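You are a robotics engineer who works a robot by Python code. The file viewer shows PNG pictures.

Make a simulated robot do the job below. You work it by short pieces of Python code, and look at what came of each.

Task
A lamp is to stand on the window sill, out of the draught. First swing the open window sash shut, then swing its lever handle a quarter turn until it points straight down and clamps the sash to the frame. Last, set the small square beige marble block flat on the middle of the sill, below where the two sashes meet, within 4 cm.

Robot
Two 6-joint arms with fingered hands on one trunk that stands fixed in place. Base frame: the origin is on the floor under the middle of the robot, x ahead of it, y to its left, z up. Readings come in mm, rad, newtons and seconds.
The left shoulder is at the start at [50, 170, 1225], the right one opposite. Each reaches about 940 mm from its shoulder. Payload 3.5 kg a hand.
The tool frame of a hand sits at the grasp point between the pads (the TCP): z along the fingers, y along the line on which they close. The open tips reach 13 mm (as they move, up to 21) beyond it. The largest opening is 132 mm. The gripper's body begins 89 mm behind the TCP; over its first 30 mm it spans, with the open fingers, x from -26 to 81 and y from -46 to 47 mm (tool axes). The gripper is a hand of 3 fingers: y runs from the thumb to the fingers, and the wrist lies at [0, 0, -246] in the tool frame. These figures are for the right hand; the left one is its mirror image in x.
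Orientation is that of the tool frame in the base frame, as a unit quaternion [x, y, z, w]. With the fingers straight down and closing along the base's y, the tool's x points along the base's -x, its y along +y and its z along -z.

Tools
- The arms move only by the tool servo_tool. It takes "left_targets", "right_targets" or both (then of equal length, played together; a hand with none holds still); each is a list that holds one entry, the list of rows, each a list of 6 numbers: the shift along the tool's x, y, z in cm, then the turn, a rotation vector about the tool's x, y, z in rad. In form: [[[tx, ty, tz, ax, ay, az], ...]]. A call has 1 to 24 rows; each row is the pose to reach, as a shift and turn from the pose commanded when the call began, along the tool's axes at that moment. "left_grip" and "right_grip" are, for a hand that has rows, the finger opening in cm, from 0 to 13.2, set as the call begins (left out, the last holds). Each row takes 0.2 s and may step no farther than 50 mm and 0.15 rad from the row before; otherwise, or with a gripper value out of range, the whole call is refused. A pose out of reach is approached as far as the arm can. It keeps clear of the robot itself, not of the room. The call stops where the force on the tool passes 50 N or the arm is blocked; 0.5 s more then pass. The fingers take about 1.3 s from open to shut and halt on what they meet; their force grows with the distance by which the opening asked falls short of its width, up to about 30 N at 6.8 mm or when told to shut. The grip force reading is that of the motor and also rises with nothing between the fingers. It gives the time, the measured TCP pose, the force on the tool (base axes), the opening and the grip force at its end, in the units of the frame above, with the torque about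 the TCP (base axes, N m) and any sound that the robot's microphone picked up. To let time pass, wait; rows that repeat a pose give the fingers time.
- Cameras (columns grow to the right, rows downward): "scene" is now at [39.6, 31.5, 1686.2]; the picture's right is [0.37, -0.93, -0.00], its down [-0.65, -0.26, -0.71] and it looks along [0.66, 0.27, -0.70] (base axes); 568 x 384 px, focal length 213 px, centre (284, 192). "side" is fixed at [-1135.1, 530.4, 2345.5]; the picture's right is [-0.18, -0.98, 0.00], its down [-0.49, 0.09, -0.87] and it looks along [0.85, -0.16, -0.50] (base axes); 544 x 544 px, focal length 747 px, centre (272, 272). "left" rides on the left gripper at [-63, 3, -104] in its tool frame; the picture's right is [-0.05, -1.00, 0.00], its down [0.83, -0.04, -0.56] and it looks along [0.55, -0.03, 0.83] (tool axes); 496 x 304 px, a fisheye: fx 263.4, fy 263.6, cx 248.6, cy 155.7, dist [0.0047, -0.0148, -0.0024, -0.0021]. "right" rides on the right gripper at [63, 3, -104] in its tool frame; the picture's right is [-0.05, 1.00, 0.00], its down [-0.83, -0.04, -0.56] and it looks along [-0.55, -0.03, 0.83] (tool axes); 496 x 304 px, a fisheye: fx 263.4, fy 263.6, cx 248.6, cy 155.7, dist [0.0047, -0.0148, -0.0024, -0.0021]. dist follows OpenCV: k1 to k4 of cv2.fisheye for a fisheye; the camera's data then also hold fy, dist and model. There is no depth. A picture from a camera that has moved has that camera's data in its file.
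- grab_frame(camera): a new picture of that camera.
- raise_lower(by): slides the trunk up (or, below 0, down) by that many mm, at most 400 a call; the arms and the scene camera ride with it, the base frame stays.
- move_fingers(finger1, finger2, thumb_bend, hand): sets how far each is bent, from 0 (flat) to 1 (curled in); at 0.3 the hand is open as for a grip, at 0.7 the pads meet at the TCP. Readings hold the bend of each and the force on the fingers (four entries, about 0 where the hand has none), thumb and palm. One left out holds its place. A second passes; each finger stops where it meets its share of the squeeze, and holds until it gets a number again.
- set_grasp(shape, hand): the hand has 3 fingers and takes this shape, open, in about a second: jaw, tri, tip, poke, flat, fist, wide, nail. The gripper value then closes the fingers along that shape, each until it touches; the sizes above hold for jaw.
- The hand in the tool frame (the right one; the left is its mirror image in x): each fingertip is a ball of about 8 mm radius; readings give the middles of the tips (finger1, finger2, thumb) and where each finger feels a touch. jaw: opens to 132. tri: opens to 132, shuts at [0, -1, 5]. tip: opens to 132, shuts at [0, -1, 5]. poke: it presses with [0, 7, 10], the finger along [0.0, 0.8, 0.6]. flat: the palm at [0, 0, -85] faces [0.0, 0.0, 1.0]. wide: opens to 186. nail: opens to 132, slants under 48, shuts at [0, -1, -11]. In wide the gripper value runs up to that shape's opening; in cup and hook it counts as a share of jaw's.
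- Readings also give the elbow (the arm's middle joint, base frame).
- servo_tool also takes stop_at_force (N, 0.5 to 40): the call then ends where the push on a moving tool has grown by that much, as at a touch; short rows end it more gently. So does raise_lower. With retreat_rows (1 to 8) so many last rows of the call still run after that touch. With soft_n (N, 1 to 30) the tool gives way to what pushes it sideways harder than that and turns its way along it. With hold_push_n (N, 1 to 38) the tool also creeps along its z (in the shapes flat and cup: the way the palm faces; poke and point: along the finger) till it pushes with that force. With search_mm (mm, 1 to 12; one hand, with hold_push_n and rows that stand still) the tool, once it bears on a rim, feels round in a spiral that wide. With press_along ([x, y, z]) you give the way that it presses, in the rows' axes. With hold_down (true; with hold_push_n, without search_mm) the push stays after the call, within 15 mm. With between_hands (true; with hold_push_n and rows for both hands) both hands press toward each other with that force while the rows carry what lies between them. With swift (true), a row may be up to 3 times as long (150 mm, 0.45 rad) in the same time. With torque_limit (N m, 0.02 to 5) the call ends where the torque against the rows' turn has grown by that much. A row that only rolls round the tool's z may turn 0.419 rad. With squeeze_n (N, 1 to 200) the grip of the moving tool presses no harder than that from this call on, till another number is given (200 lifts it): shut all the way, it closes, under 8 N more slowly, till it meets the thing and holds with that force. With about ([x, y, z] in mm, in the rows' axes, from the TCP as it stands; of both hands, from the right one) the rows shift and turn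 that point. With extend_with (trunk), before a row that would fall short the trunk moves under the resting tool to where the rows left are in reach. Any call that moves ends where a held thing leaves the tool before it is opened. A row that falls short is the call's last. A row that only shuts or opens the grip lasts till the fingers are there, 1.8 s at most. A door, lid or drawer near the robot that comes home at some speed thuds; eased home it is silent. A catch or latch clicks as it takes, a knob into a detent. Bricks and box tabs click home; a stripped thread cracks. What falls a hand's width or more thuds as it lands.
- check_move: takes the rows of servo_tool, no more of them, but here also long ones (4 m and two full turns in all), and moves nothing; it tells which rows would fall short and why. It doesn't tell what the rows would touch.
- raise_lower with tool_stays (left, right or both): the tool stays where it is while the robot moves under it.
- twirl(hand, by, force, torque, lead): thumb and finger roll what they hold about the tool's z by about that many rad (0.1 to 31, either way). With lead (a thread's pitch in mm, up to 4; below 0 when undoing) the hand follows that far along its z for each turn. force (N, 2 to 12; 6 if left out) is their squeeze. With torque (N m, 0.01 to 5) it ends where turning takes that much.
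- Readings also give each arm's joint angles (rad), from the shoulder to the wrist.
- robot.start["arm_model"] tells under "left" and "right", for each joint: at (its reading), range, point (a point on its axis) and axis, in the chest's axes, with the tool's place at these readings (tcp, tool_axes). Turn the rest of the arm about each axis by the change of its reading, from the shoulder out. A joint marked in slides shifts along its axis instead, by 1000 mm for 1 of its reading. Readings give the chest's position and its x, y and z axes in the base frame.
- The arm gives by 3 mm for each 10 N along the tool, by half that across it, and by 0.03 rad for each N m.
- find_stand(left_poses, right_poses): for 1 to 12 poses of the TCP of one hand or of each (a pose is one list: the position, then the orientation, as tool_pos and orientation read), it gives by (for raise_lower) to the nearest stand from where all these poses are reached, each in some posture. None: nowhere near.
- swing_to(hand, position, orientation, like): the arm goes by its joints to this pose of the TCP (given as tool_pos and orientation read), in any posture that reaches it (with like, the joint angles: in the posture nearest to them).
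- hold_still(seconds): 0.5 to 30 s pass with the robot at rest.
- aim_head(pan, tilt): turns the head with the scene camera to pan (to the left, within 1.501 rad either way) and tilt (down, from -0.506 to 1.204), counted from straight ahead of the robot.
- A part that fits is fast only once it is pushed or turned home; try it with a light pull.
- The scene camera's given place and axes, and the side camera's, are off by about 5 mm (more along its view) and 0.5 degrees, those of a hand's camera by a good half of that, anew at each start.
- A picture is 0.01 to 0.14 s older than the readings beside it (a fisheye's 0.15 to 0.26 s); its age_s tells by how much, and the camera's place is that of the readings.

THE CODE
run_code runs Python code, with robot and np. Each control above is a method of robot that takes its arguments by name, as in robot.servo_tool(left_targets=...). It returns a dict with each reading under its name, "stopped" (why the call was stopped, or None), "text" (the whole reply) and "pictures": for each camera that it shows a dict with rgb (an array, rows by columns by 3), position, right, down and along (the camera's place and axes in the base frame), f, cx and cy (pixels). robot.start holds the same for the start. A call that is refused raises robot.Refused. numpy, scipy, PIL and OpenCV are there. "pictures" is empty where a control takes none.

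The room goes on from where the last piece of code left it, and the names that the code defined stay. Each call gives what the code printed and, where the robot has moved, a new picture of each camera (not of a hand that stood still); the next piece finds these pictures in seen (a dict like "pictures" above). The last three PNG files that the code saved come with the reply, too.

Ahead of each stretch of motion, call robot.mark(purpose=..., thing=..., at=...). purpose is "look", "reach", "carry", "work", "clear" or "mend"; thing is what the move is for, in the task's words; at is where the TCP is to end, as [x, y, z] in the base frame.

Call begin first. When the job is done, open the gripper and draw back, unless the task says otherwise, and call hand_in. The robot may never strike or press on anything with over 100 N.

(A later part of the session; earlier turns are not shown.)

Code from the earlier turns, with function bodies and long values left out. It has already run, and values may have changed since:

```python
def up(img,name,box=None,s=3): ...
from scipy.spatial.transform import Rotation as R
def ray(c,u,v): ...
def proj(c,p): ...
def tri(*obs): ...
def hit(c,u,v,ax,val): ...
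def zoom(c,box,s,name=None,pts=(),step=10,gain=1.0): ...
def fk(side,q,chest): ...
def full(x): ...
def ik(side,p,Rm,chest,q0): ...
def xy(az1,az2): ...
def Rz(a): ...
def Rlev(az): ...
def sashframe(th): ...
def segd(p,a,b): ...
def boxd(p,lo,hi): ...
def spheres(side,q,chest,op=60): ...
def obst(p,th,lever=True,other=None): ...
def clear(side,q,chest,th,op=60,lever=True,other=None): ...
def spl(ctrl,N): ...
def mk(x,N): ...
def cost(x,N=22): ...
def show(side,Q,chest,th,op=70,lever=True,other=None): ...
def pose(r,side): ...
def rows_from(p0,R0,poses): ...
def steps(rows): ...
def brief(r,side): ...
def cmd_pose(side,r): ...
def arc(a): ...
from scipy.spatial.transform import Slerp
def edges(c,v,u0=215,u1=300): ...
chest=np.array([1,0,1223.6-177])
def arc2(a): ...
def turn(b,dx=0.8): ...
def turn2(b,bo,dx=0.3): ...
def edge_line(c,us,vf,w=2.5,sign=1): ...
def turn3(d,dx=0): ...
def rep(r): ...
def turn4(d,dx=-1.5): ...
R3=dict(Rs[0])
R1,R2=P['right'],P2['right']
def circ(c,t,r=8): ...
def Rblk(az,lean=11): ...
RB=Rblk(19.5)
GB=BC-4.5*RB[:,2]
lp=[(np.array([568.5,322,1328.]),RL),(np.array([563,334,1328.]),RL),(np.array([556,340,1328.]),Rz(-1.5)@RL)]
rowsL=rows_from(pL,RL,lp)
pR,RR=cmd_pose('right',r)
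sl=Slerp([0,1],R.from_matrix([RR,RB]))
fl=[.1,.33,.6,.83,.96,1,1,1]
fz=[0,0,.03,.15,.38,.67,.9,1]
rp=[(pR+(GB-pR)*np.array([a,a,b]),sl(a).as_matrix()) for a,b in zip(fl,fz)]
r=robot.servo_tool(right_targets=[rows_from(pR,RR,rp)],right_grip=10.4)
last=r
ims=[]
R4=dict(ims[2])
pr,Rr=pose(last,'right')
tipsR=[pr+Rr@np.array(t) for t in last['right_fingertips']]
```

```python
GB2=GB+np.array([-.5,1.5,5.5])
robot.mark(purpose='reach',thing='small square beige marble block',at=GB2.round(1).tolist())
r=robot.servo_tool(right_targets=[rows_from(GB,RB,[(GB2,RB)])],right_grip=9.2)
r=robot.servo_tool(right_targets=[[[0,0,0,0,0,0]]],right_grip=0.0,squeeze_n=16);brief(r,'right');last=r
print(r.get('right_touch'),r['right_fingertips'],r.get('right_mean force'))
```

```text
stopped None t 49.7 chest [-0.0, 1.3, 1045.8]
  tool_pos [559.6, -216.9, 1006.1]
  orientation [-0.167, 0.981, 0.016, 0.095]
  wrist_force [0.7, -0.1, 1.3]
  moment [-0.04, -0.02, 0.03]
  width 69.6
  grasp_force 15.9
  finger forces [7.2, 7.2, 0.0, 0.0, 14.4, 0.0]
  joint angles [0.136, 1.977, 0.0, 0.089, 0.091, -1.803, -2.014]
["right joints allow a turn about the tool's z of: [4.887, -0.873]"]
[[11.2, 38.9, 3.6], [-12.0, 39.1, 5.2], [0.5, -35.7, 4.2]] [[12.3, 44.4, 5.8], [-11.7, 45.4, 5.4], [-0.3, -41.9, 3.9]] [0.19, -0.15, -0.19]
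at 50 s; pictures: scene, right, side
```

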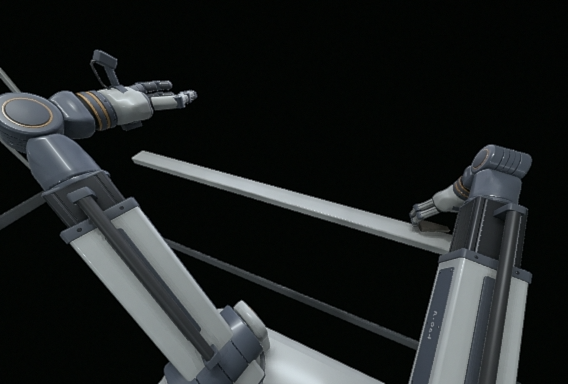

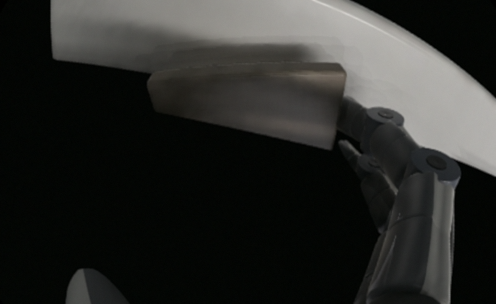

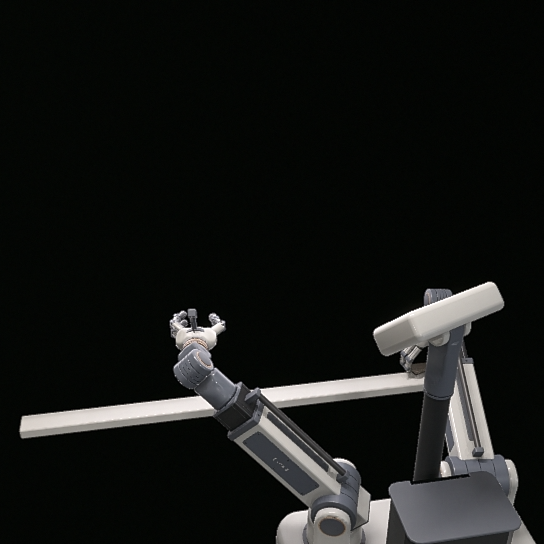

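```python
ds=[(-3,0,3),(-10,1,7),(-19,6,13),(-26,18,19),(-30,36,23),(-31,52,24)]
azs=[19.5,19.5,19.3,18.7,17.8,17.2]
ps=[(GB2+np.array(d),Rblk(a)) for d,a in zip(ds,azs)]
robot.mark(purpose='carry',thing='small square beige marble block',at=[556,293,1006])
r=robot.servo_tool(right_targets=[rows_from(GB2,RB,ps)]);brief(r,'right');last=r;curR=ps[-1]
print(r.get('right_touch'),r['right_fingertips'])
zoom(robot.grab_frame(camera='side')['pictures']['side'],(370,335,440,395),14,'a.png',gain=1.3)
zoom(robot.grab_frame(camera='scene')['pictures']['scene'],(380,185,460,255),12,'b.png',gain=1.4)
zoom(robot.grab_frame(camera='left')['pictures']['left'],(420,160,496,250),10,'c.png',gain=1.4)
```

```text
stopped None t 51.3 chest [-0.0, 1.4, 1045.8]
  tool_pos [528.8, -163.4, 1030.7]
  orientation [-0.148, 0.984, 0.015, 0.095]
  wrist_force [0.1, 0.4, -2.9]
  moment [-0.01, -0.03, 0.0]
  width 69.6
  grasp_force 15.9
  finger forces [7.2, 7.2, 0.0, 0.0, 14.4, 0.0]
  joint angles [0.019, 2.053, 0.0, 0.068, 0.065, -1.869, -1.864]
["right joints allow a turn about the tool's z of: [4.712, -1.047]"]
[[10.9, 39.2, 3.7], [-12.5, 40.1, 4.7], [0.1, -35.5, 3.3]] [[12.3, 44.4, 5.8], [-11.7, 45.4, 5.4], [-0.3, -41.9, 3.9]]
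at 51 s; pictures: scene, right, side, a.png, b.png, c.png
```

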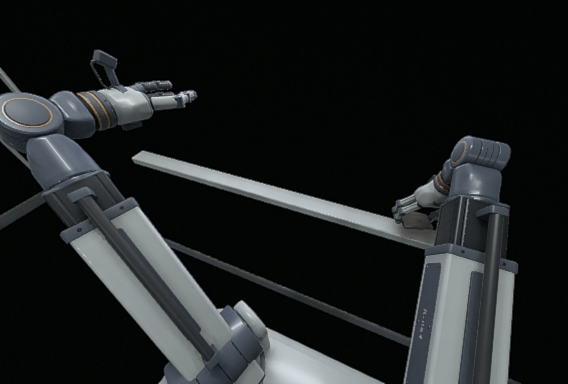

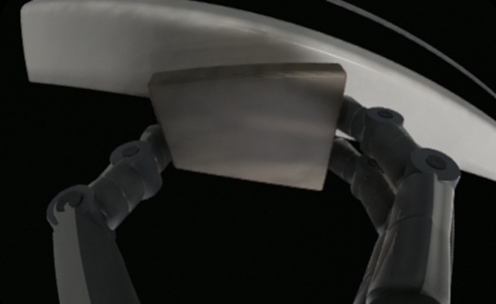

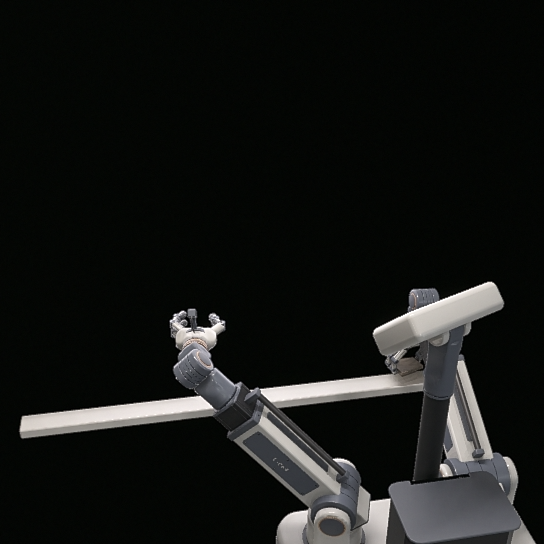

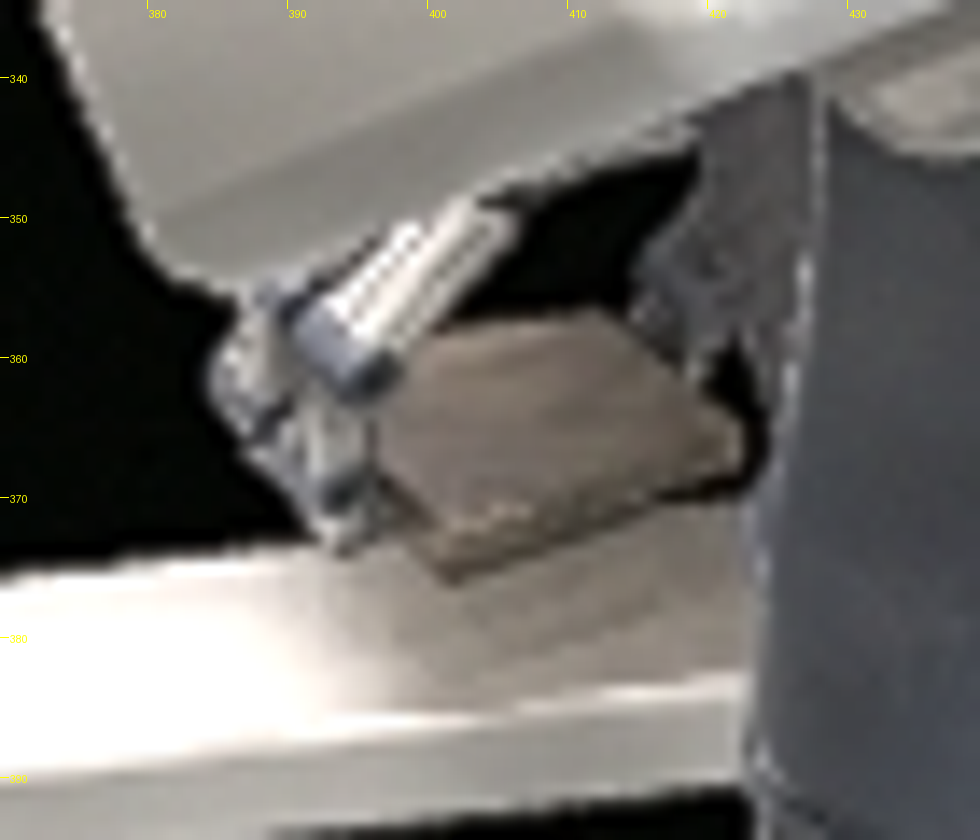

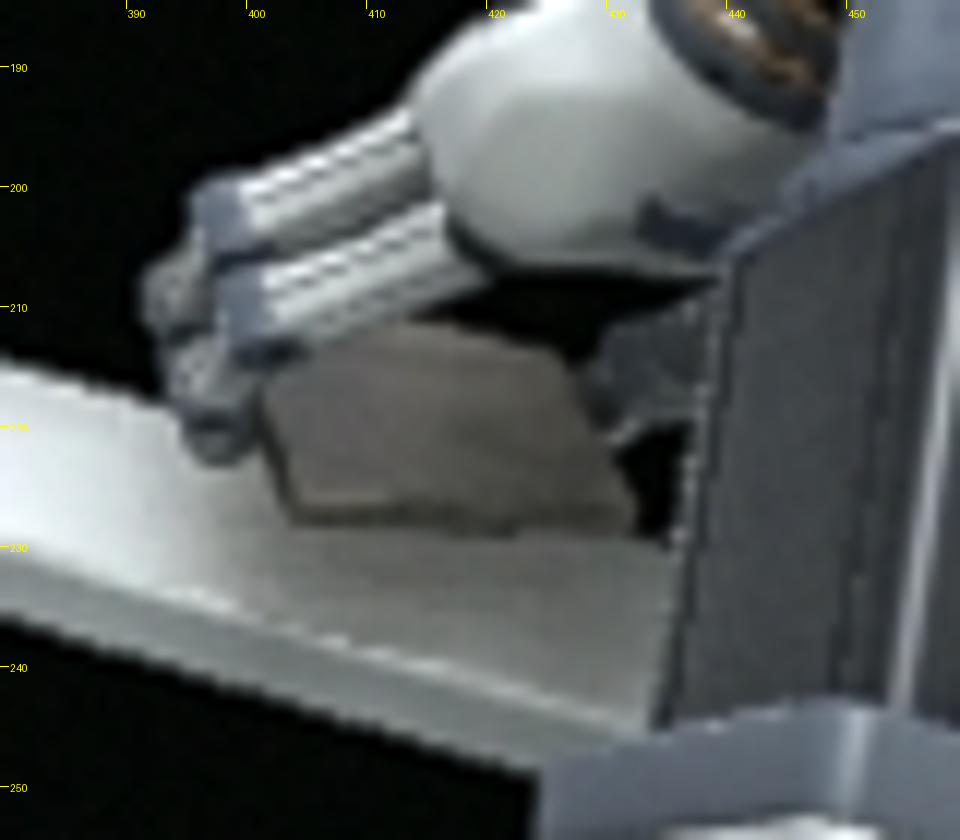

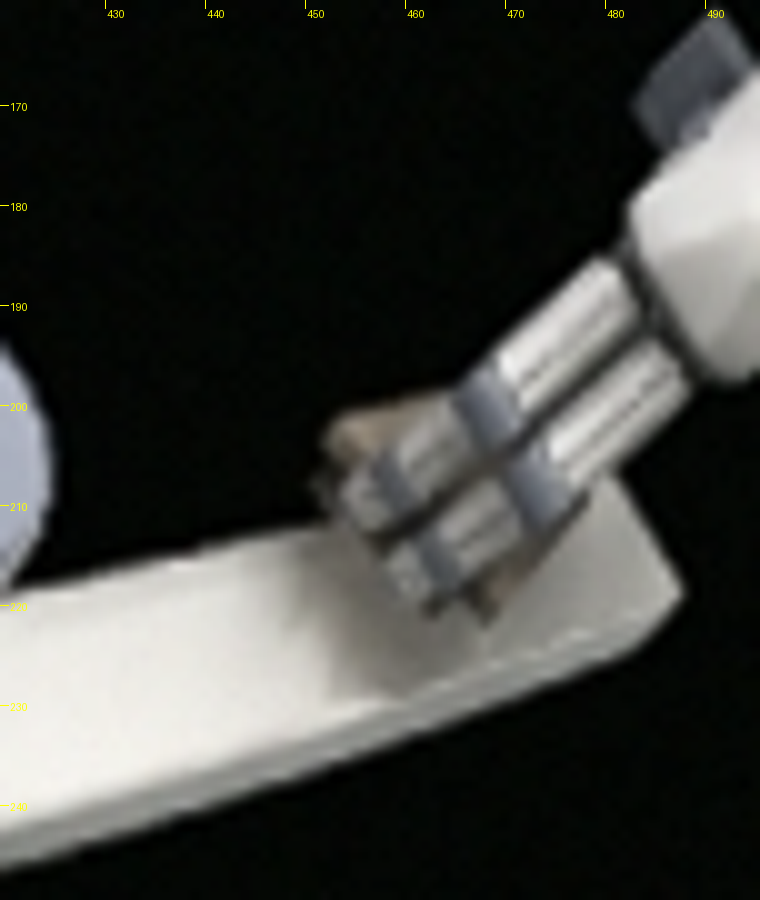

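```python
r=robot.hold_still(seconds=0.5);print(r.get('right_mean force'),r['right_wrist_force'],r.get('left_mean force'))
def avg(cam,n=5):
    cs=[robot.grab_frame(camera=cam)['pictures'][cam] for _ in range(n)];c=dict(cs[0]);c['rgb']=np.mean([x['rgb'] for x in cs],axis=0);return c
u_=Rz(19.5)[:,0];v_=Rz(19.5)[:,1]
foot0=[np.array([561,-217,z])+a*28*u_+b*28*v_ for z in (972,996) for a,b in ((-1,1),(-1,-1))]
u2=Rz(17.2)[:,0];v2=Rz(17.2)[:,1]
foot1=[np.array([530,-164,z+24])+a*28*u2+b*28*v2 for z in (972,) for a,b in ((-1,1),(-1,-1),(1,1))]
zoom(avg('left'),(436,185,496,240),16,'a.png',gain=1.5,pts=foot1)
zoom(avg('right'),(0,0,400,200),3,'b.png',gain=2,pts=foot0,step=20)
zoom(avg('side'),(380,350,430,390),20,'c.png',gain=1.3,pts=foot0+foot1)
```

```text
[-0.14, -0.08, -3.42] [0.6, 0.2, -3.3] [0.08, -0.18, -0.19]
at 52 s; pictures: scene, side, a.png, b.png, c.png
```

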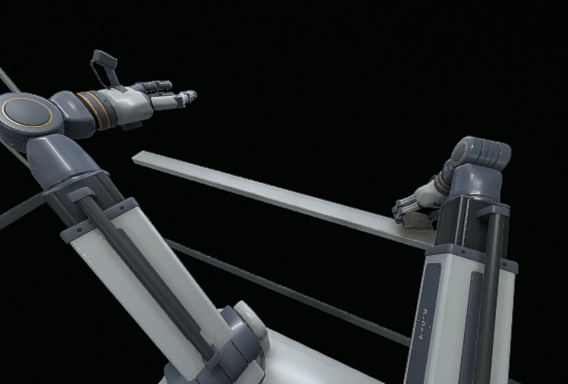

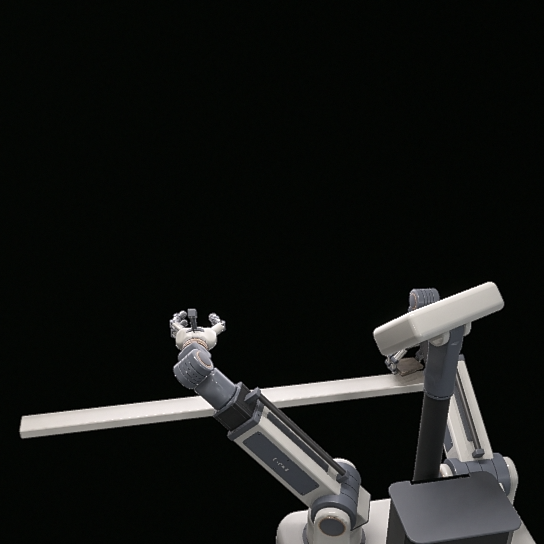

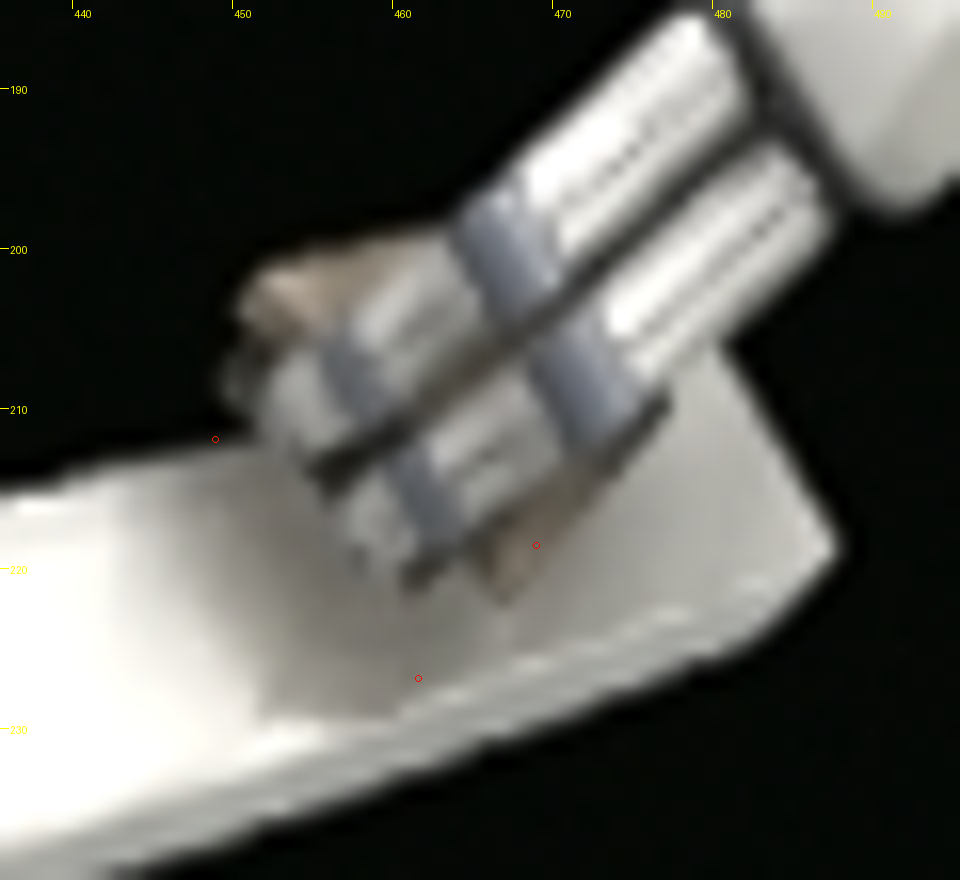

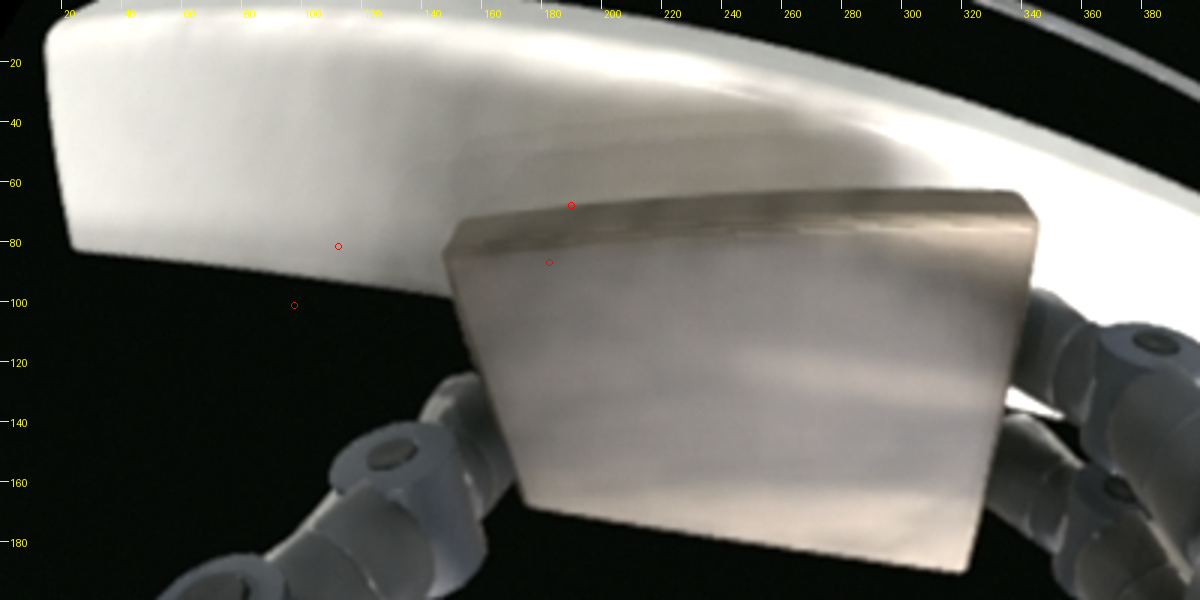

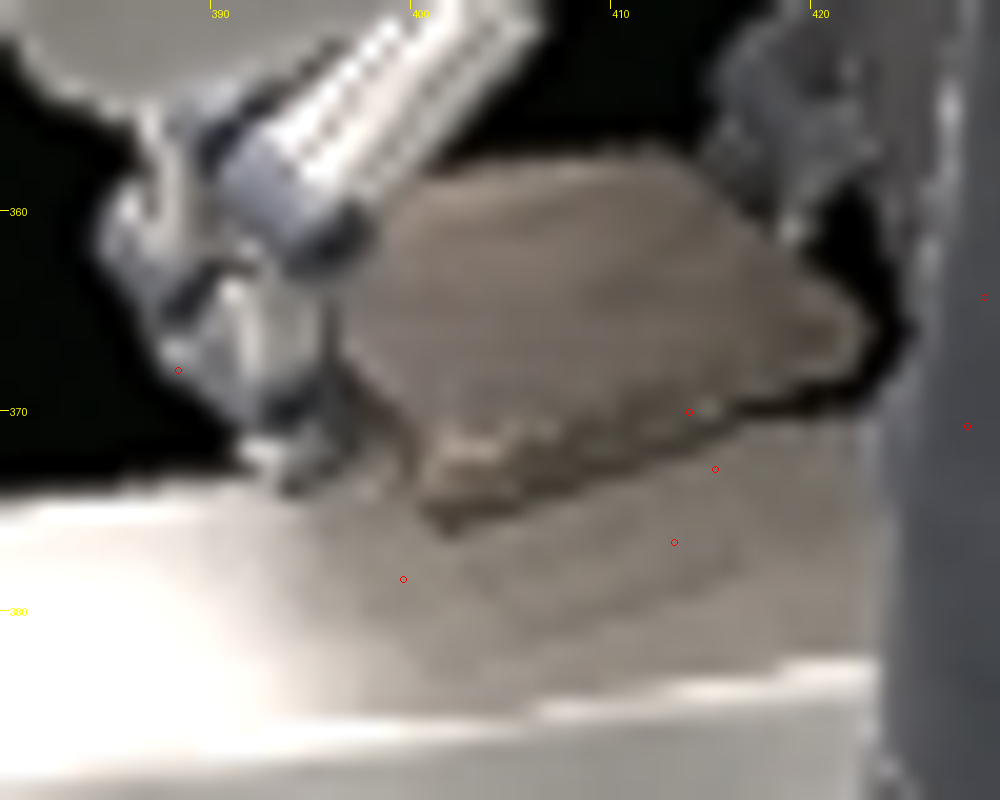

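```python
p0=curR[0];T=np.array([557.,293.,GB2[2]+7])
N=17;u=np.arange(1,N+1)/N;sm=lambda t:np.clip(t,0,1)**2*(3-2*np.clip(t,0,1))
ps=[]
for t in u:
    a=sm(t/.92);b=sm((t-.62)/.38)
    ps.append((np.array([p0[0]+(T[0]-p0[0])*b,p0[1]+(T[1]-p0[1])*a,p0[2]+(T[2]-p0[2])*b]),Rblk(17.2*(1-sm(t/.8)))))
rows=rows_from(*curR,ps);print(steps(rows)[0]);print(robot.check_move(right_targets=[rows])['text'])
q=np.array(last['right_joint angles']);cl,rl=spheres('left',np.array(last['left_joint angles']),chest,55)
oth=[([566,339,1418],[566,339,1295],12)]
for p,Rm in ps[4::2]:
    q,e=ik('right',p,Rm,chest,q);c,rr=spheres('right',q,chest,75)
    print(p.round(),q.round(2),'room',clear('right',q,chest,0,75,False,oth).min().round(),'left arm',(np.linalg.norm(c[:,None]-cl[None],axis=2)-rr[:,None]-rl[None]).min().round())
```

```text
[ 5.4 15.2 23.5 30.4 35.9 40.  42.6 43.8 43.5 41.8 38.7 34.3 28.8 22.
 13.8  5.9  2.1]
every row is in reach
right fingertips at the last pose, as now bent (base frame): [[546.0, 338.0, 1006.0], [570.0, 338.0, 1011.0], [558.0, 251.0, 1009.0]]
[ 529.  -54. 1030.] [-0.24  2.04  0.    0.08 -0.01 -1.85 -1.54] room 45.0 left arm 348.0
[ 529.   28. 1030.] [-0.42  2.01  0.    0.1  -0.05 -1.83 -1.32] room 45.0 left arm 305.0
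[ 529.  116. 1030.] [-0.58  1.98  0.    0.14 -0.09 -1.81 -1.1 ] room 45.0 left arm 251.0
[ 529.  196. 1030.] [-0.7   1.95  0.    0.19 -0.12 -1.8  -0.94] room 44.0 left arm 175.0
[ 538.  258. 1025.] [-0.77  1.91  0.    0.23 -0.14 -1.77 -0.84] room 22.0 left arm 126.0
[ 551.  291. 1017.] [-0.79  1.89  0.    0.26 -0.14 -1.75 -0.81] room 24.0 left arm 112.0
[ 557.  293. 1013.] [-0.79  1.88  0.    0.27 -0.14 -1.74 -0.82] room 22.0 left arm 116.0
at 52 s; pictures: scene, side
```

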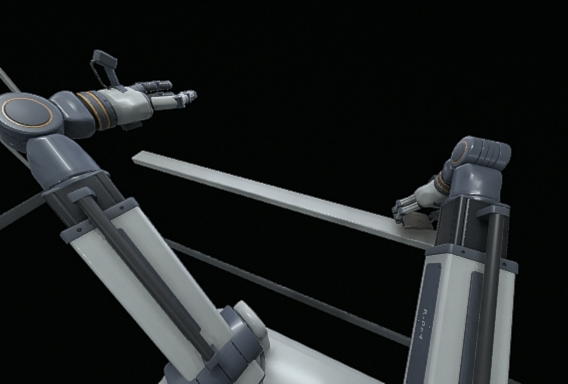

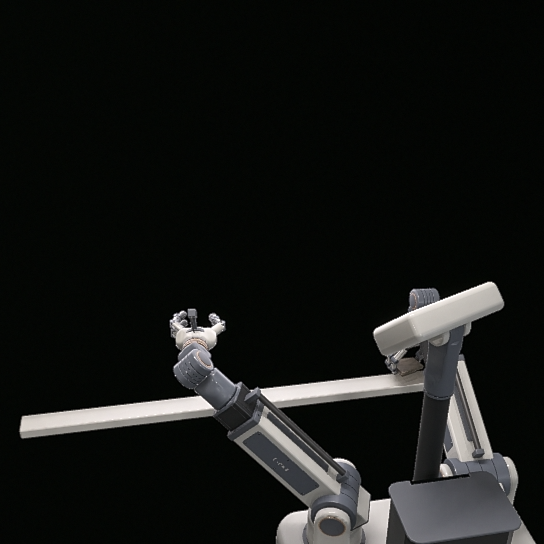

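```python
robot.mark(purpose='carry',thing='small square beige marble block',at=[557,293,1006])
r=robot.servo_tool(right_targets=[rows]);brief(r,'right');last=r;curR=ps[-1]
assert r['stopped'] is None and abs(r['right_wrist_force'][2]+3.4)<2
dn=[(curR[0]-np.array([0,0,d]),curR[1]) for d in (2.5,4.5,6,7.5,9,10.5,12)]
r=robot.servo_tool(right_targets=[rows_from(*curR,dn)],stop_at_force=4);brief(r,'right');last=r
print(r.get('right_touch'),r['right_fingertips'])
```

```text
stopped None t 56.4 chest [0.6, 1.2, 1046.5]
  tool_pos [556.3, 293.3, 1014.0]
  orientation [0.002, 0.995, 0.002, 0.097]
  wrist_force [-0.1, 0.4, -2.9]
  moment [-0.01, 0.0, 0.02]
  width 69.4
  grasp_force 16.0
  finger forces [7.0, 7.2, 0.1, 0.1, 14.4, 0.0]
  joint angles [-0.789, 1.883, 0.0, 0.264, -0.136, -1.74, -0.812]
["right joints allow a turn about the tool's z of: [3.665, -2.094]"]
stopped stopped in row 7 (right hand): the force on the tool changed by as much as was asked; the commanded pose now lies on the row's line, as far along as the tool got t 58.4 chest [0.5, 1.2, 1046.4]
  tool_pos [557.5, 292.1, 1005.8]
  orientation [0.002, 0.995, 0.001, 0.098]
  wrist_force [-0.9, 0.7, -0.3]
  moment [-0.06, -0.02, 0.02]
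  width 69.3
  grasp_force 16.0
  finger forces [7.8, 8.0, 0.0, 0.0, 14.8, 0.0]
  joint angles [-0.787, 1.871, 0.0, 0.26, -0.138, -1.73, -0.812]
["right joints allow a turn about the tool's z of: [3.665, -2.094]", "stopped in row 7 (right hand): the force on the tool changed by as much as was asked; the commanded pose now lies on the row's line, as far along as the tool got"]
[[10.7, 39.9, 4.1], [-11.7, 39.2, 4.9], [0.2, -34.9, 4.0]] [[12.3, 44.4, 5.8], [-11.7, 45.4, 5.4], [-0.3, -41.9, 3.9]]
at 58 s; pictures: scene, right, side
```

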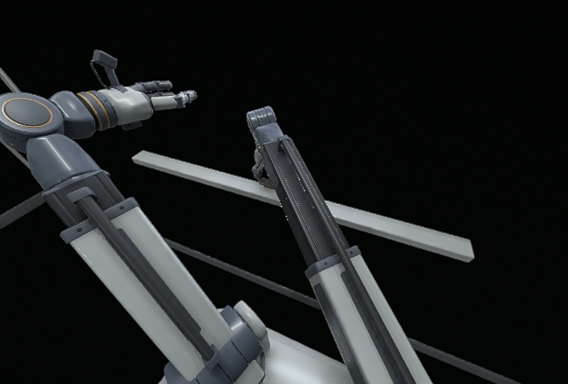

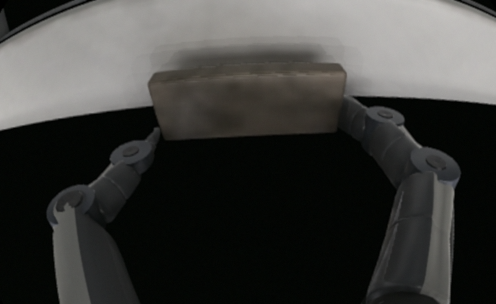

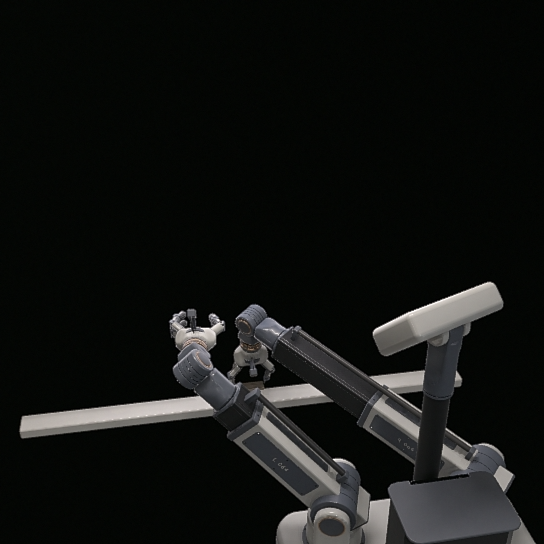

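```python
pR,RR=cmd_pose('right',last);print(pR)
ds=[(0,0,0),(0,0,0),(-4,0,6),(-14,0,19),(-32,-3,35),(-54,-15,48),(-73,-40,57),(-86,-75,62),(-93,-110,64),(-96,-137,65),(-97,-148,65)]
ln=[11,11,11,11,11.5,12.5,13.5,14.5,15.3,15.8,16]
ps=[(pR+np.array(d),RR@Rblk(0).T@Rblk(0,l)) for d,l in zip(ds,ln)]
rows=rows_from(pR,RR,ps);t=robot.check_move(right_targets=[rows])['text'];print(t);assert t.startswith('every row')
robot.mark(purpose='clear',thing='small square beige marble block',at=ps[-1][0].round(1).tolist())
r=robot.servo_tool(right_targets=[rows],right_grip=10.8);brief(r,'right');last=r
```

```text
[ 557.0556575   293.02502909 1005.25140315]
every row is in reach
right fingertips at the last pose, as now bent (base frame): [[451.0, 190.0, 1063.0], [474.0, 190.0, 1069.0], [462.0, 103.0, 1067.0]]
stopped None t 62.9 chest [0.3, 0.9, 1046.5]
  tool_pos [461.8, 144.6, 1072.1]
  orientation [-0.001, 0.99, 0.001, 0.141]
  wrist_force [-0.9, -0.7, 0.6]
  moment [0.01, 0.02, -0.01]
  width 107.8
  grasp_force 0.0
  finger forces [0.0, 0.0, 0.0, 0.0, 0.0, 0.0]
  joint angles [-0.742, 2.086, 0.0, 0.113, -0.195, -1.868, -0.908]
["right joints allow a turn about the tool's z of: [3.84, -2.094]"]
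at 63 s; pictures: scene, right, side
```

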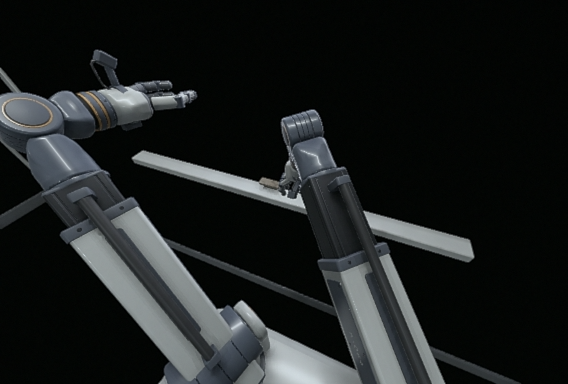

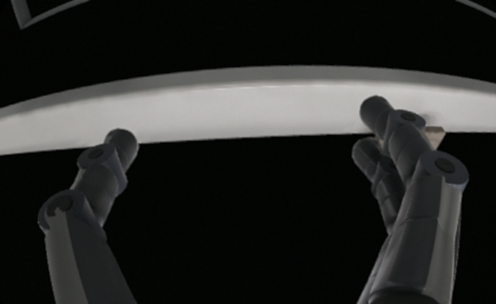

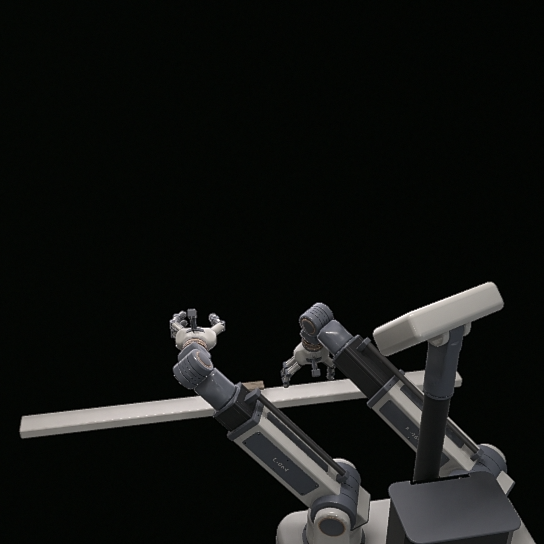

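```python
Sf,Df,Lf=avg('scene'),avg('side'),avg('left')
pred=[[518,y,1006] for y in (256,332)]+[[550,y,1006] for y in (256,332)]
zoom(Sf,(240,160,310,210),14,'a.png',gain=1.3,pts=pred)
zoom(Df,(215,365,285,410),14,'b.png',gain=1.3,pts=pred)
u,v=proj(Lf,[530,294,1000]);print(u,v)
zoom(Lf,(int(u)-60,int(v)-40,int(u)+60,min(304,int(v)+40)),8,'c.png',gain=1.3,pts=pred)
print('sill ends',hit(Df,20,431,2,967),hit(Df,463,381,2,967),hit(Sf,132,158.5,2,967),hit(Sf,474,257.5,2,967))
print('block front corners (scene)',hit(Sf,259,181,2,1003),hit(Sf,277.5,186.5,2,1003))
```

```text
304.4979883725945 243.08338046057685
sill ends [497.3 922.3 967. ] [ 485.  -340.2  967. ] [489.9 917.6 967. ] [ 503.5 -344.9  967. ]
block front corners (scene) [ 529.5  326.4 1003. ] [ 528.   254.2 1003. ]
at 63 s; pictures: a.png, b.png, c.png
```

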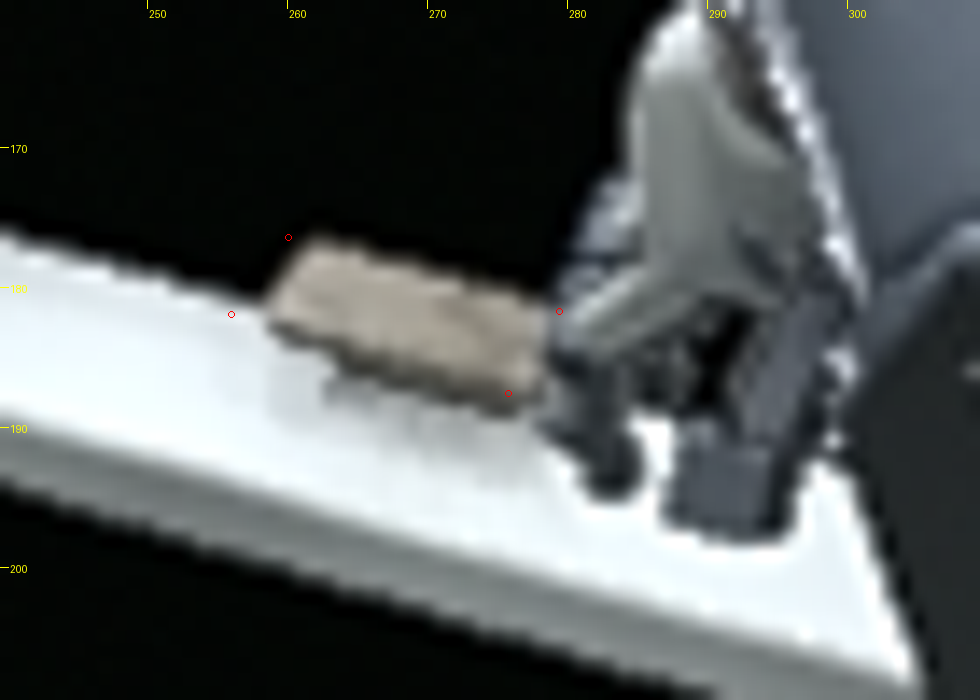

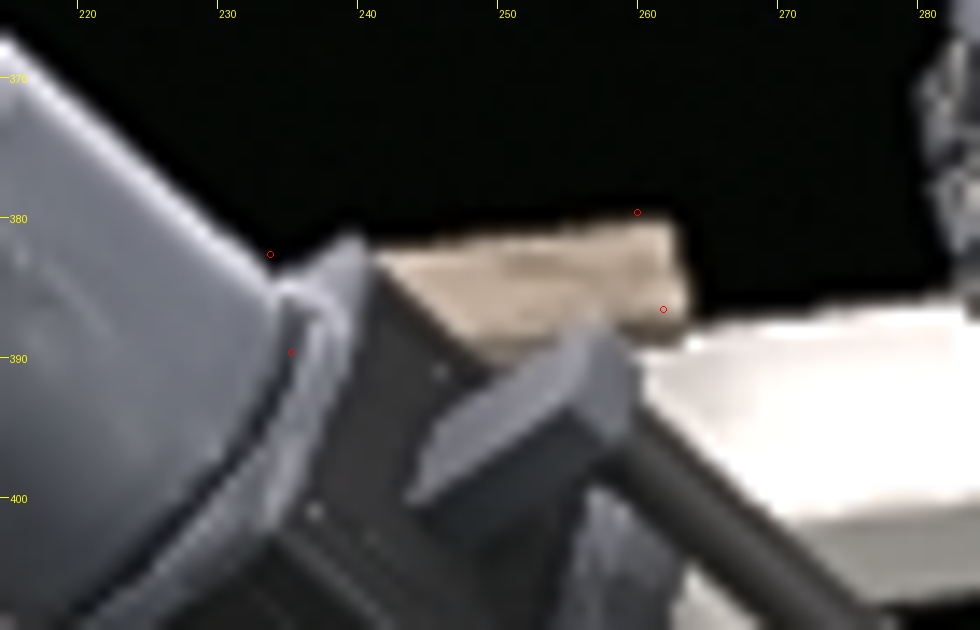

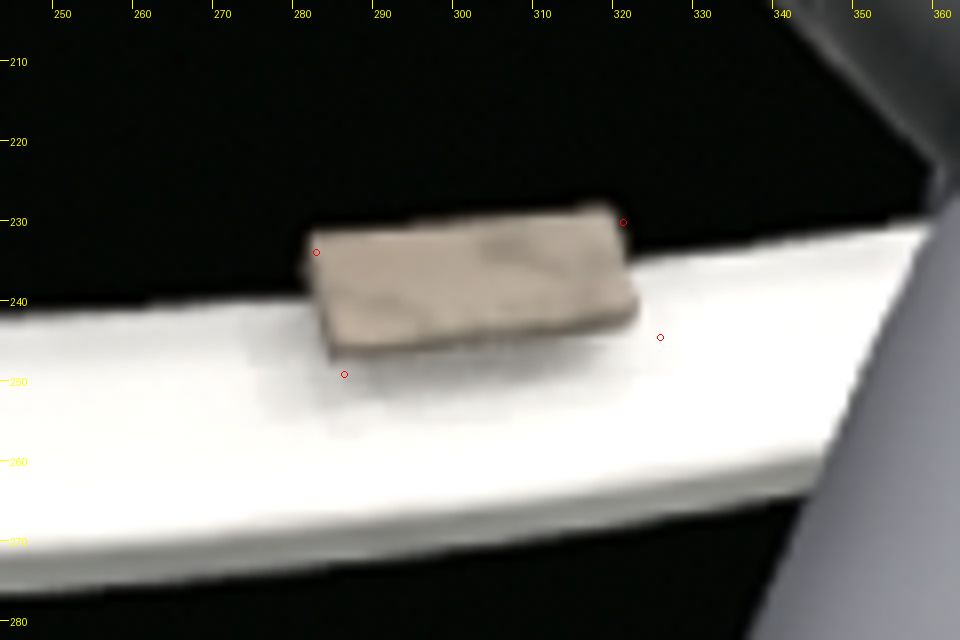

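Request:
hand_in()

```text
Handed in.
```

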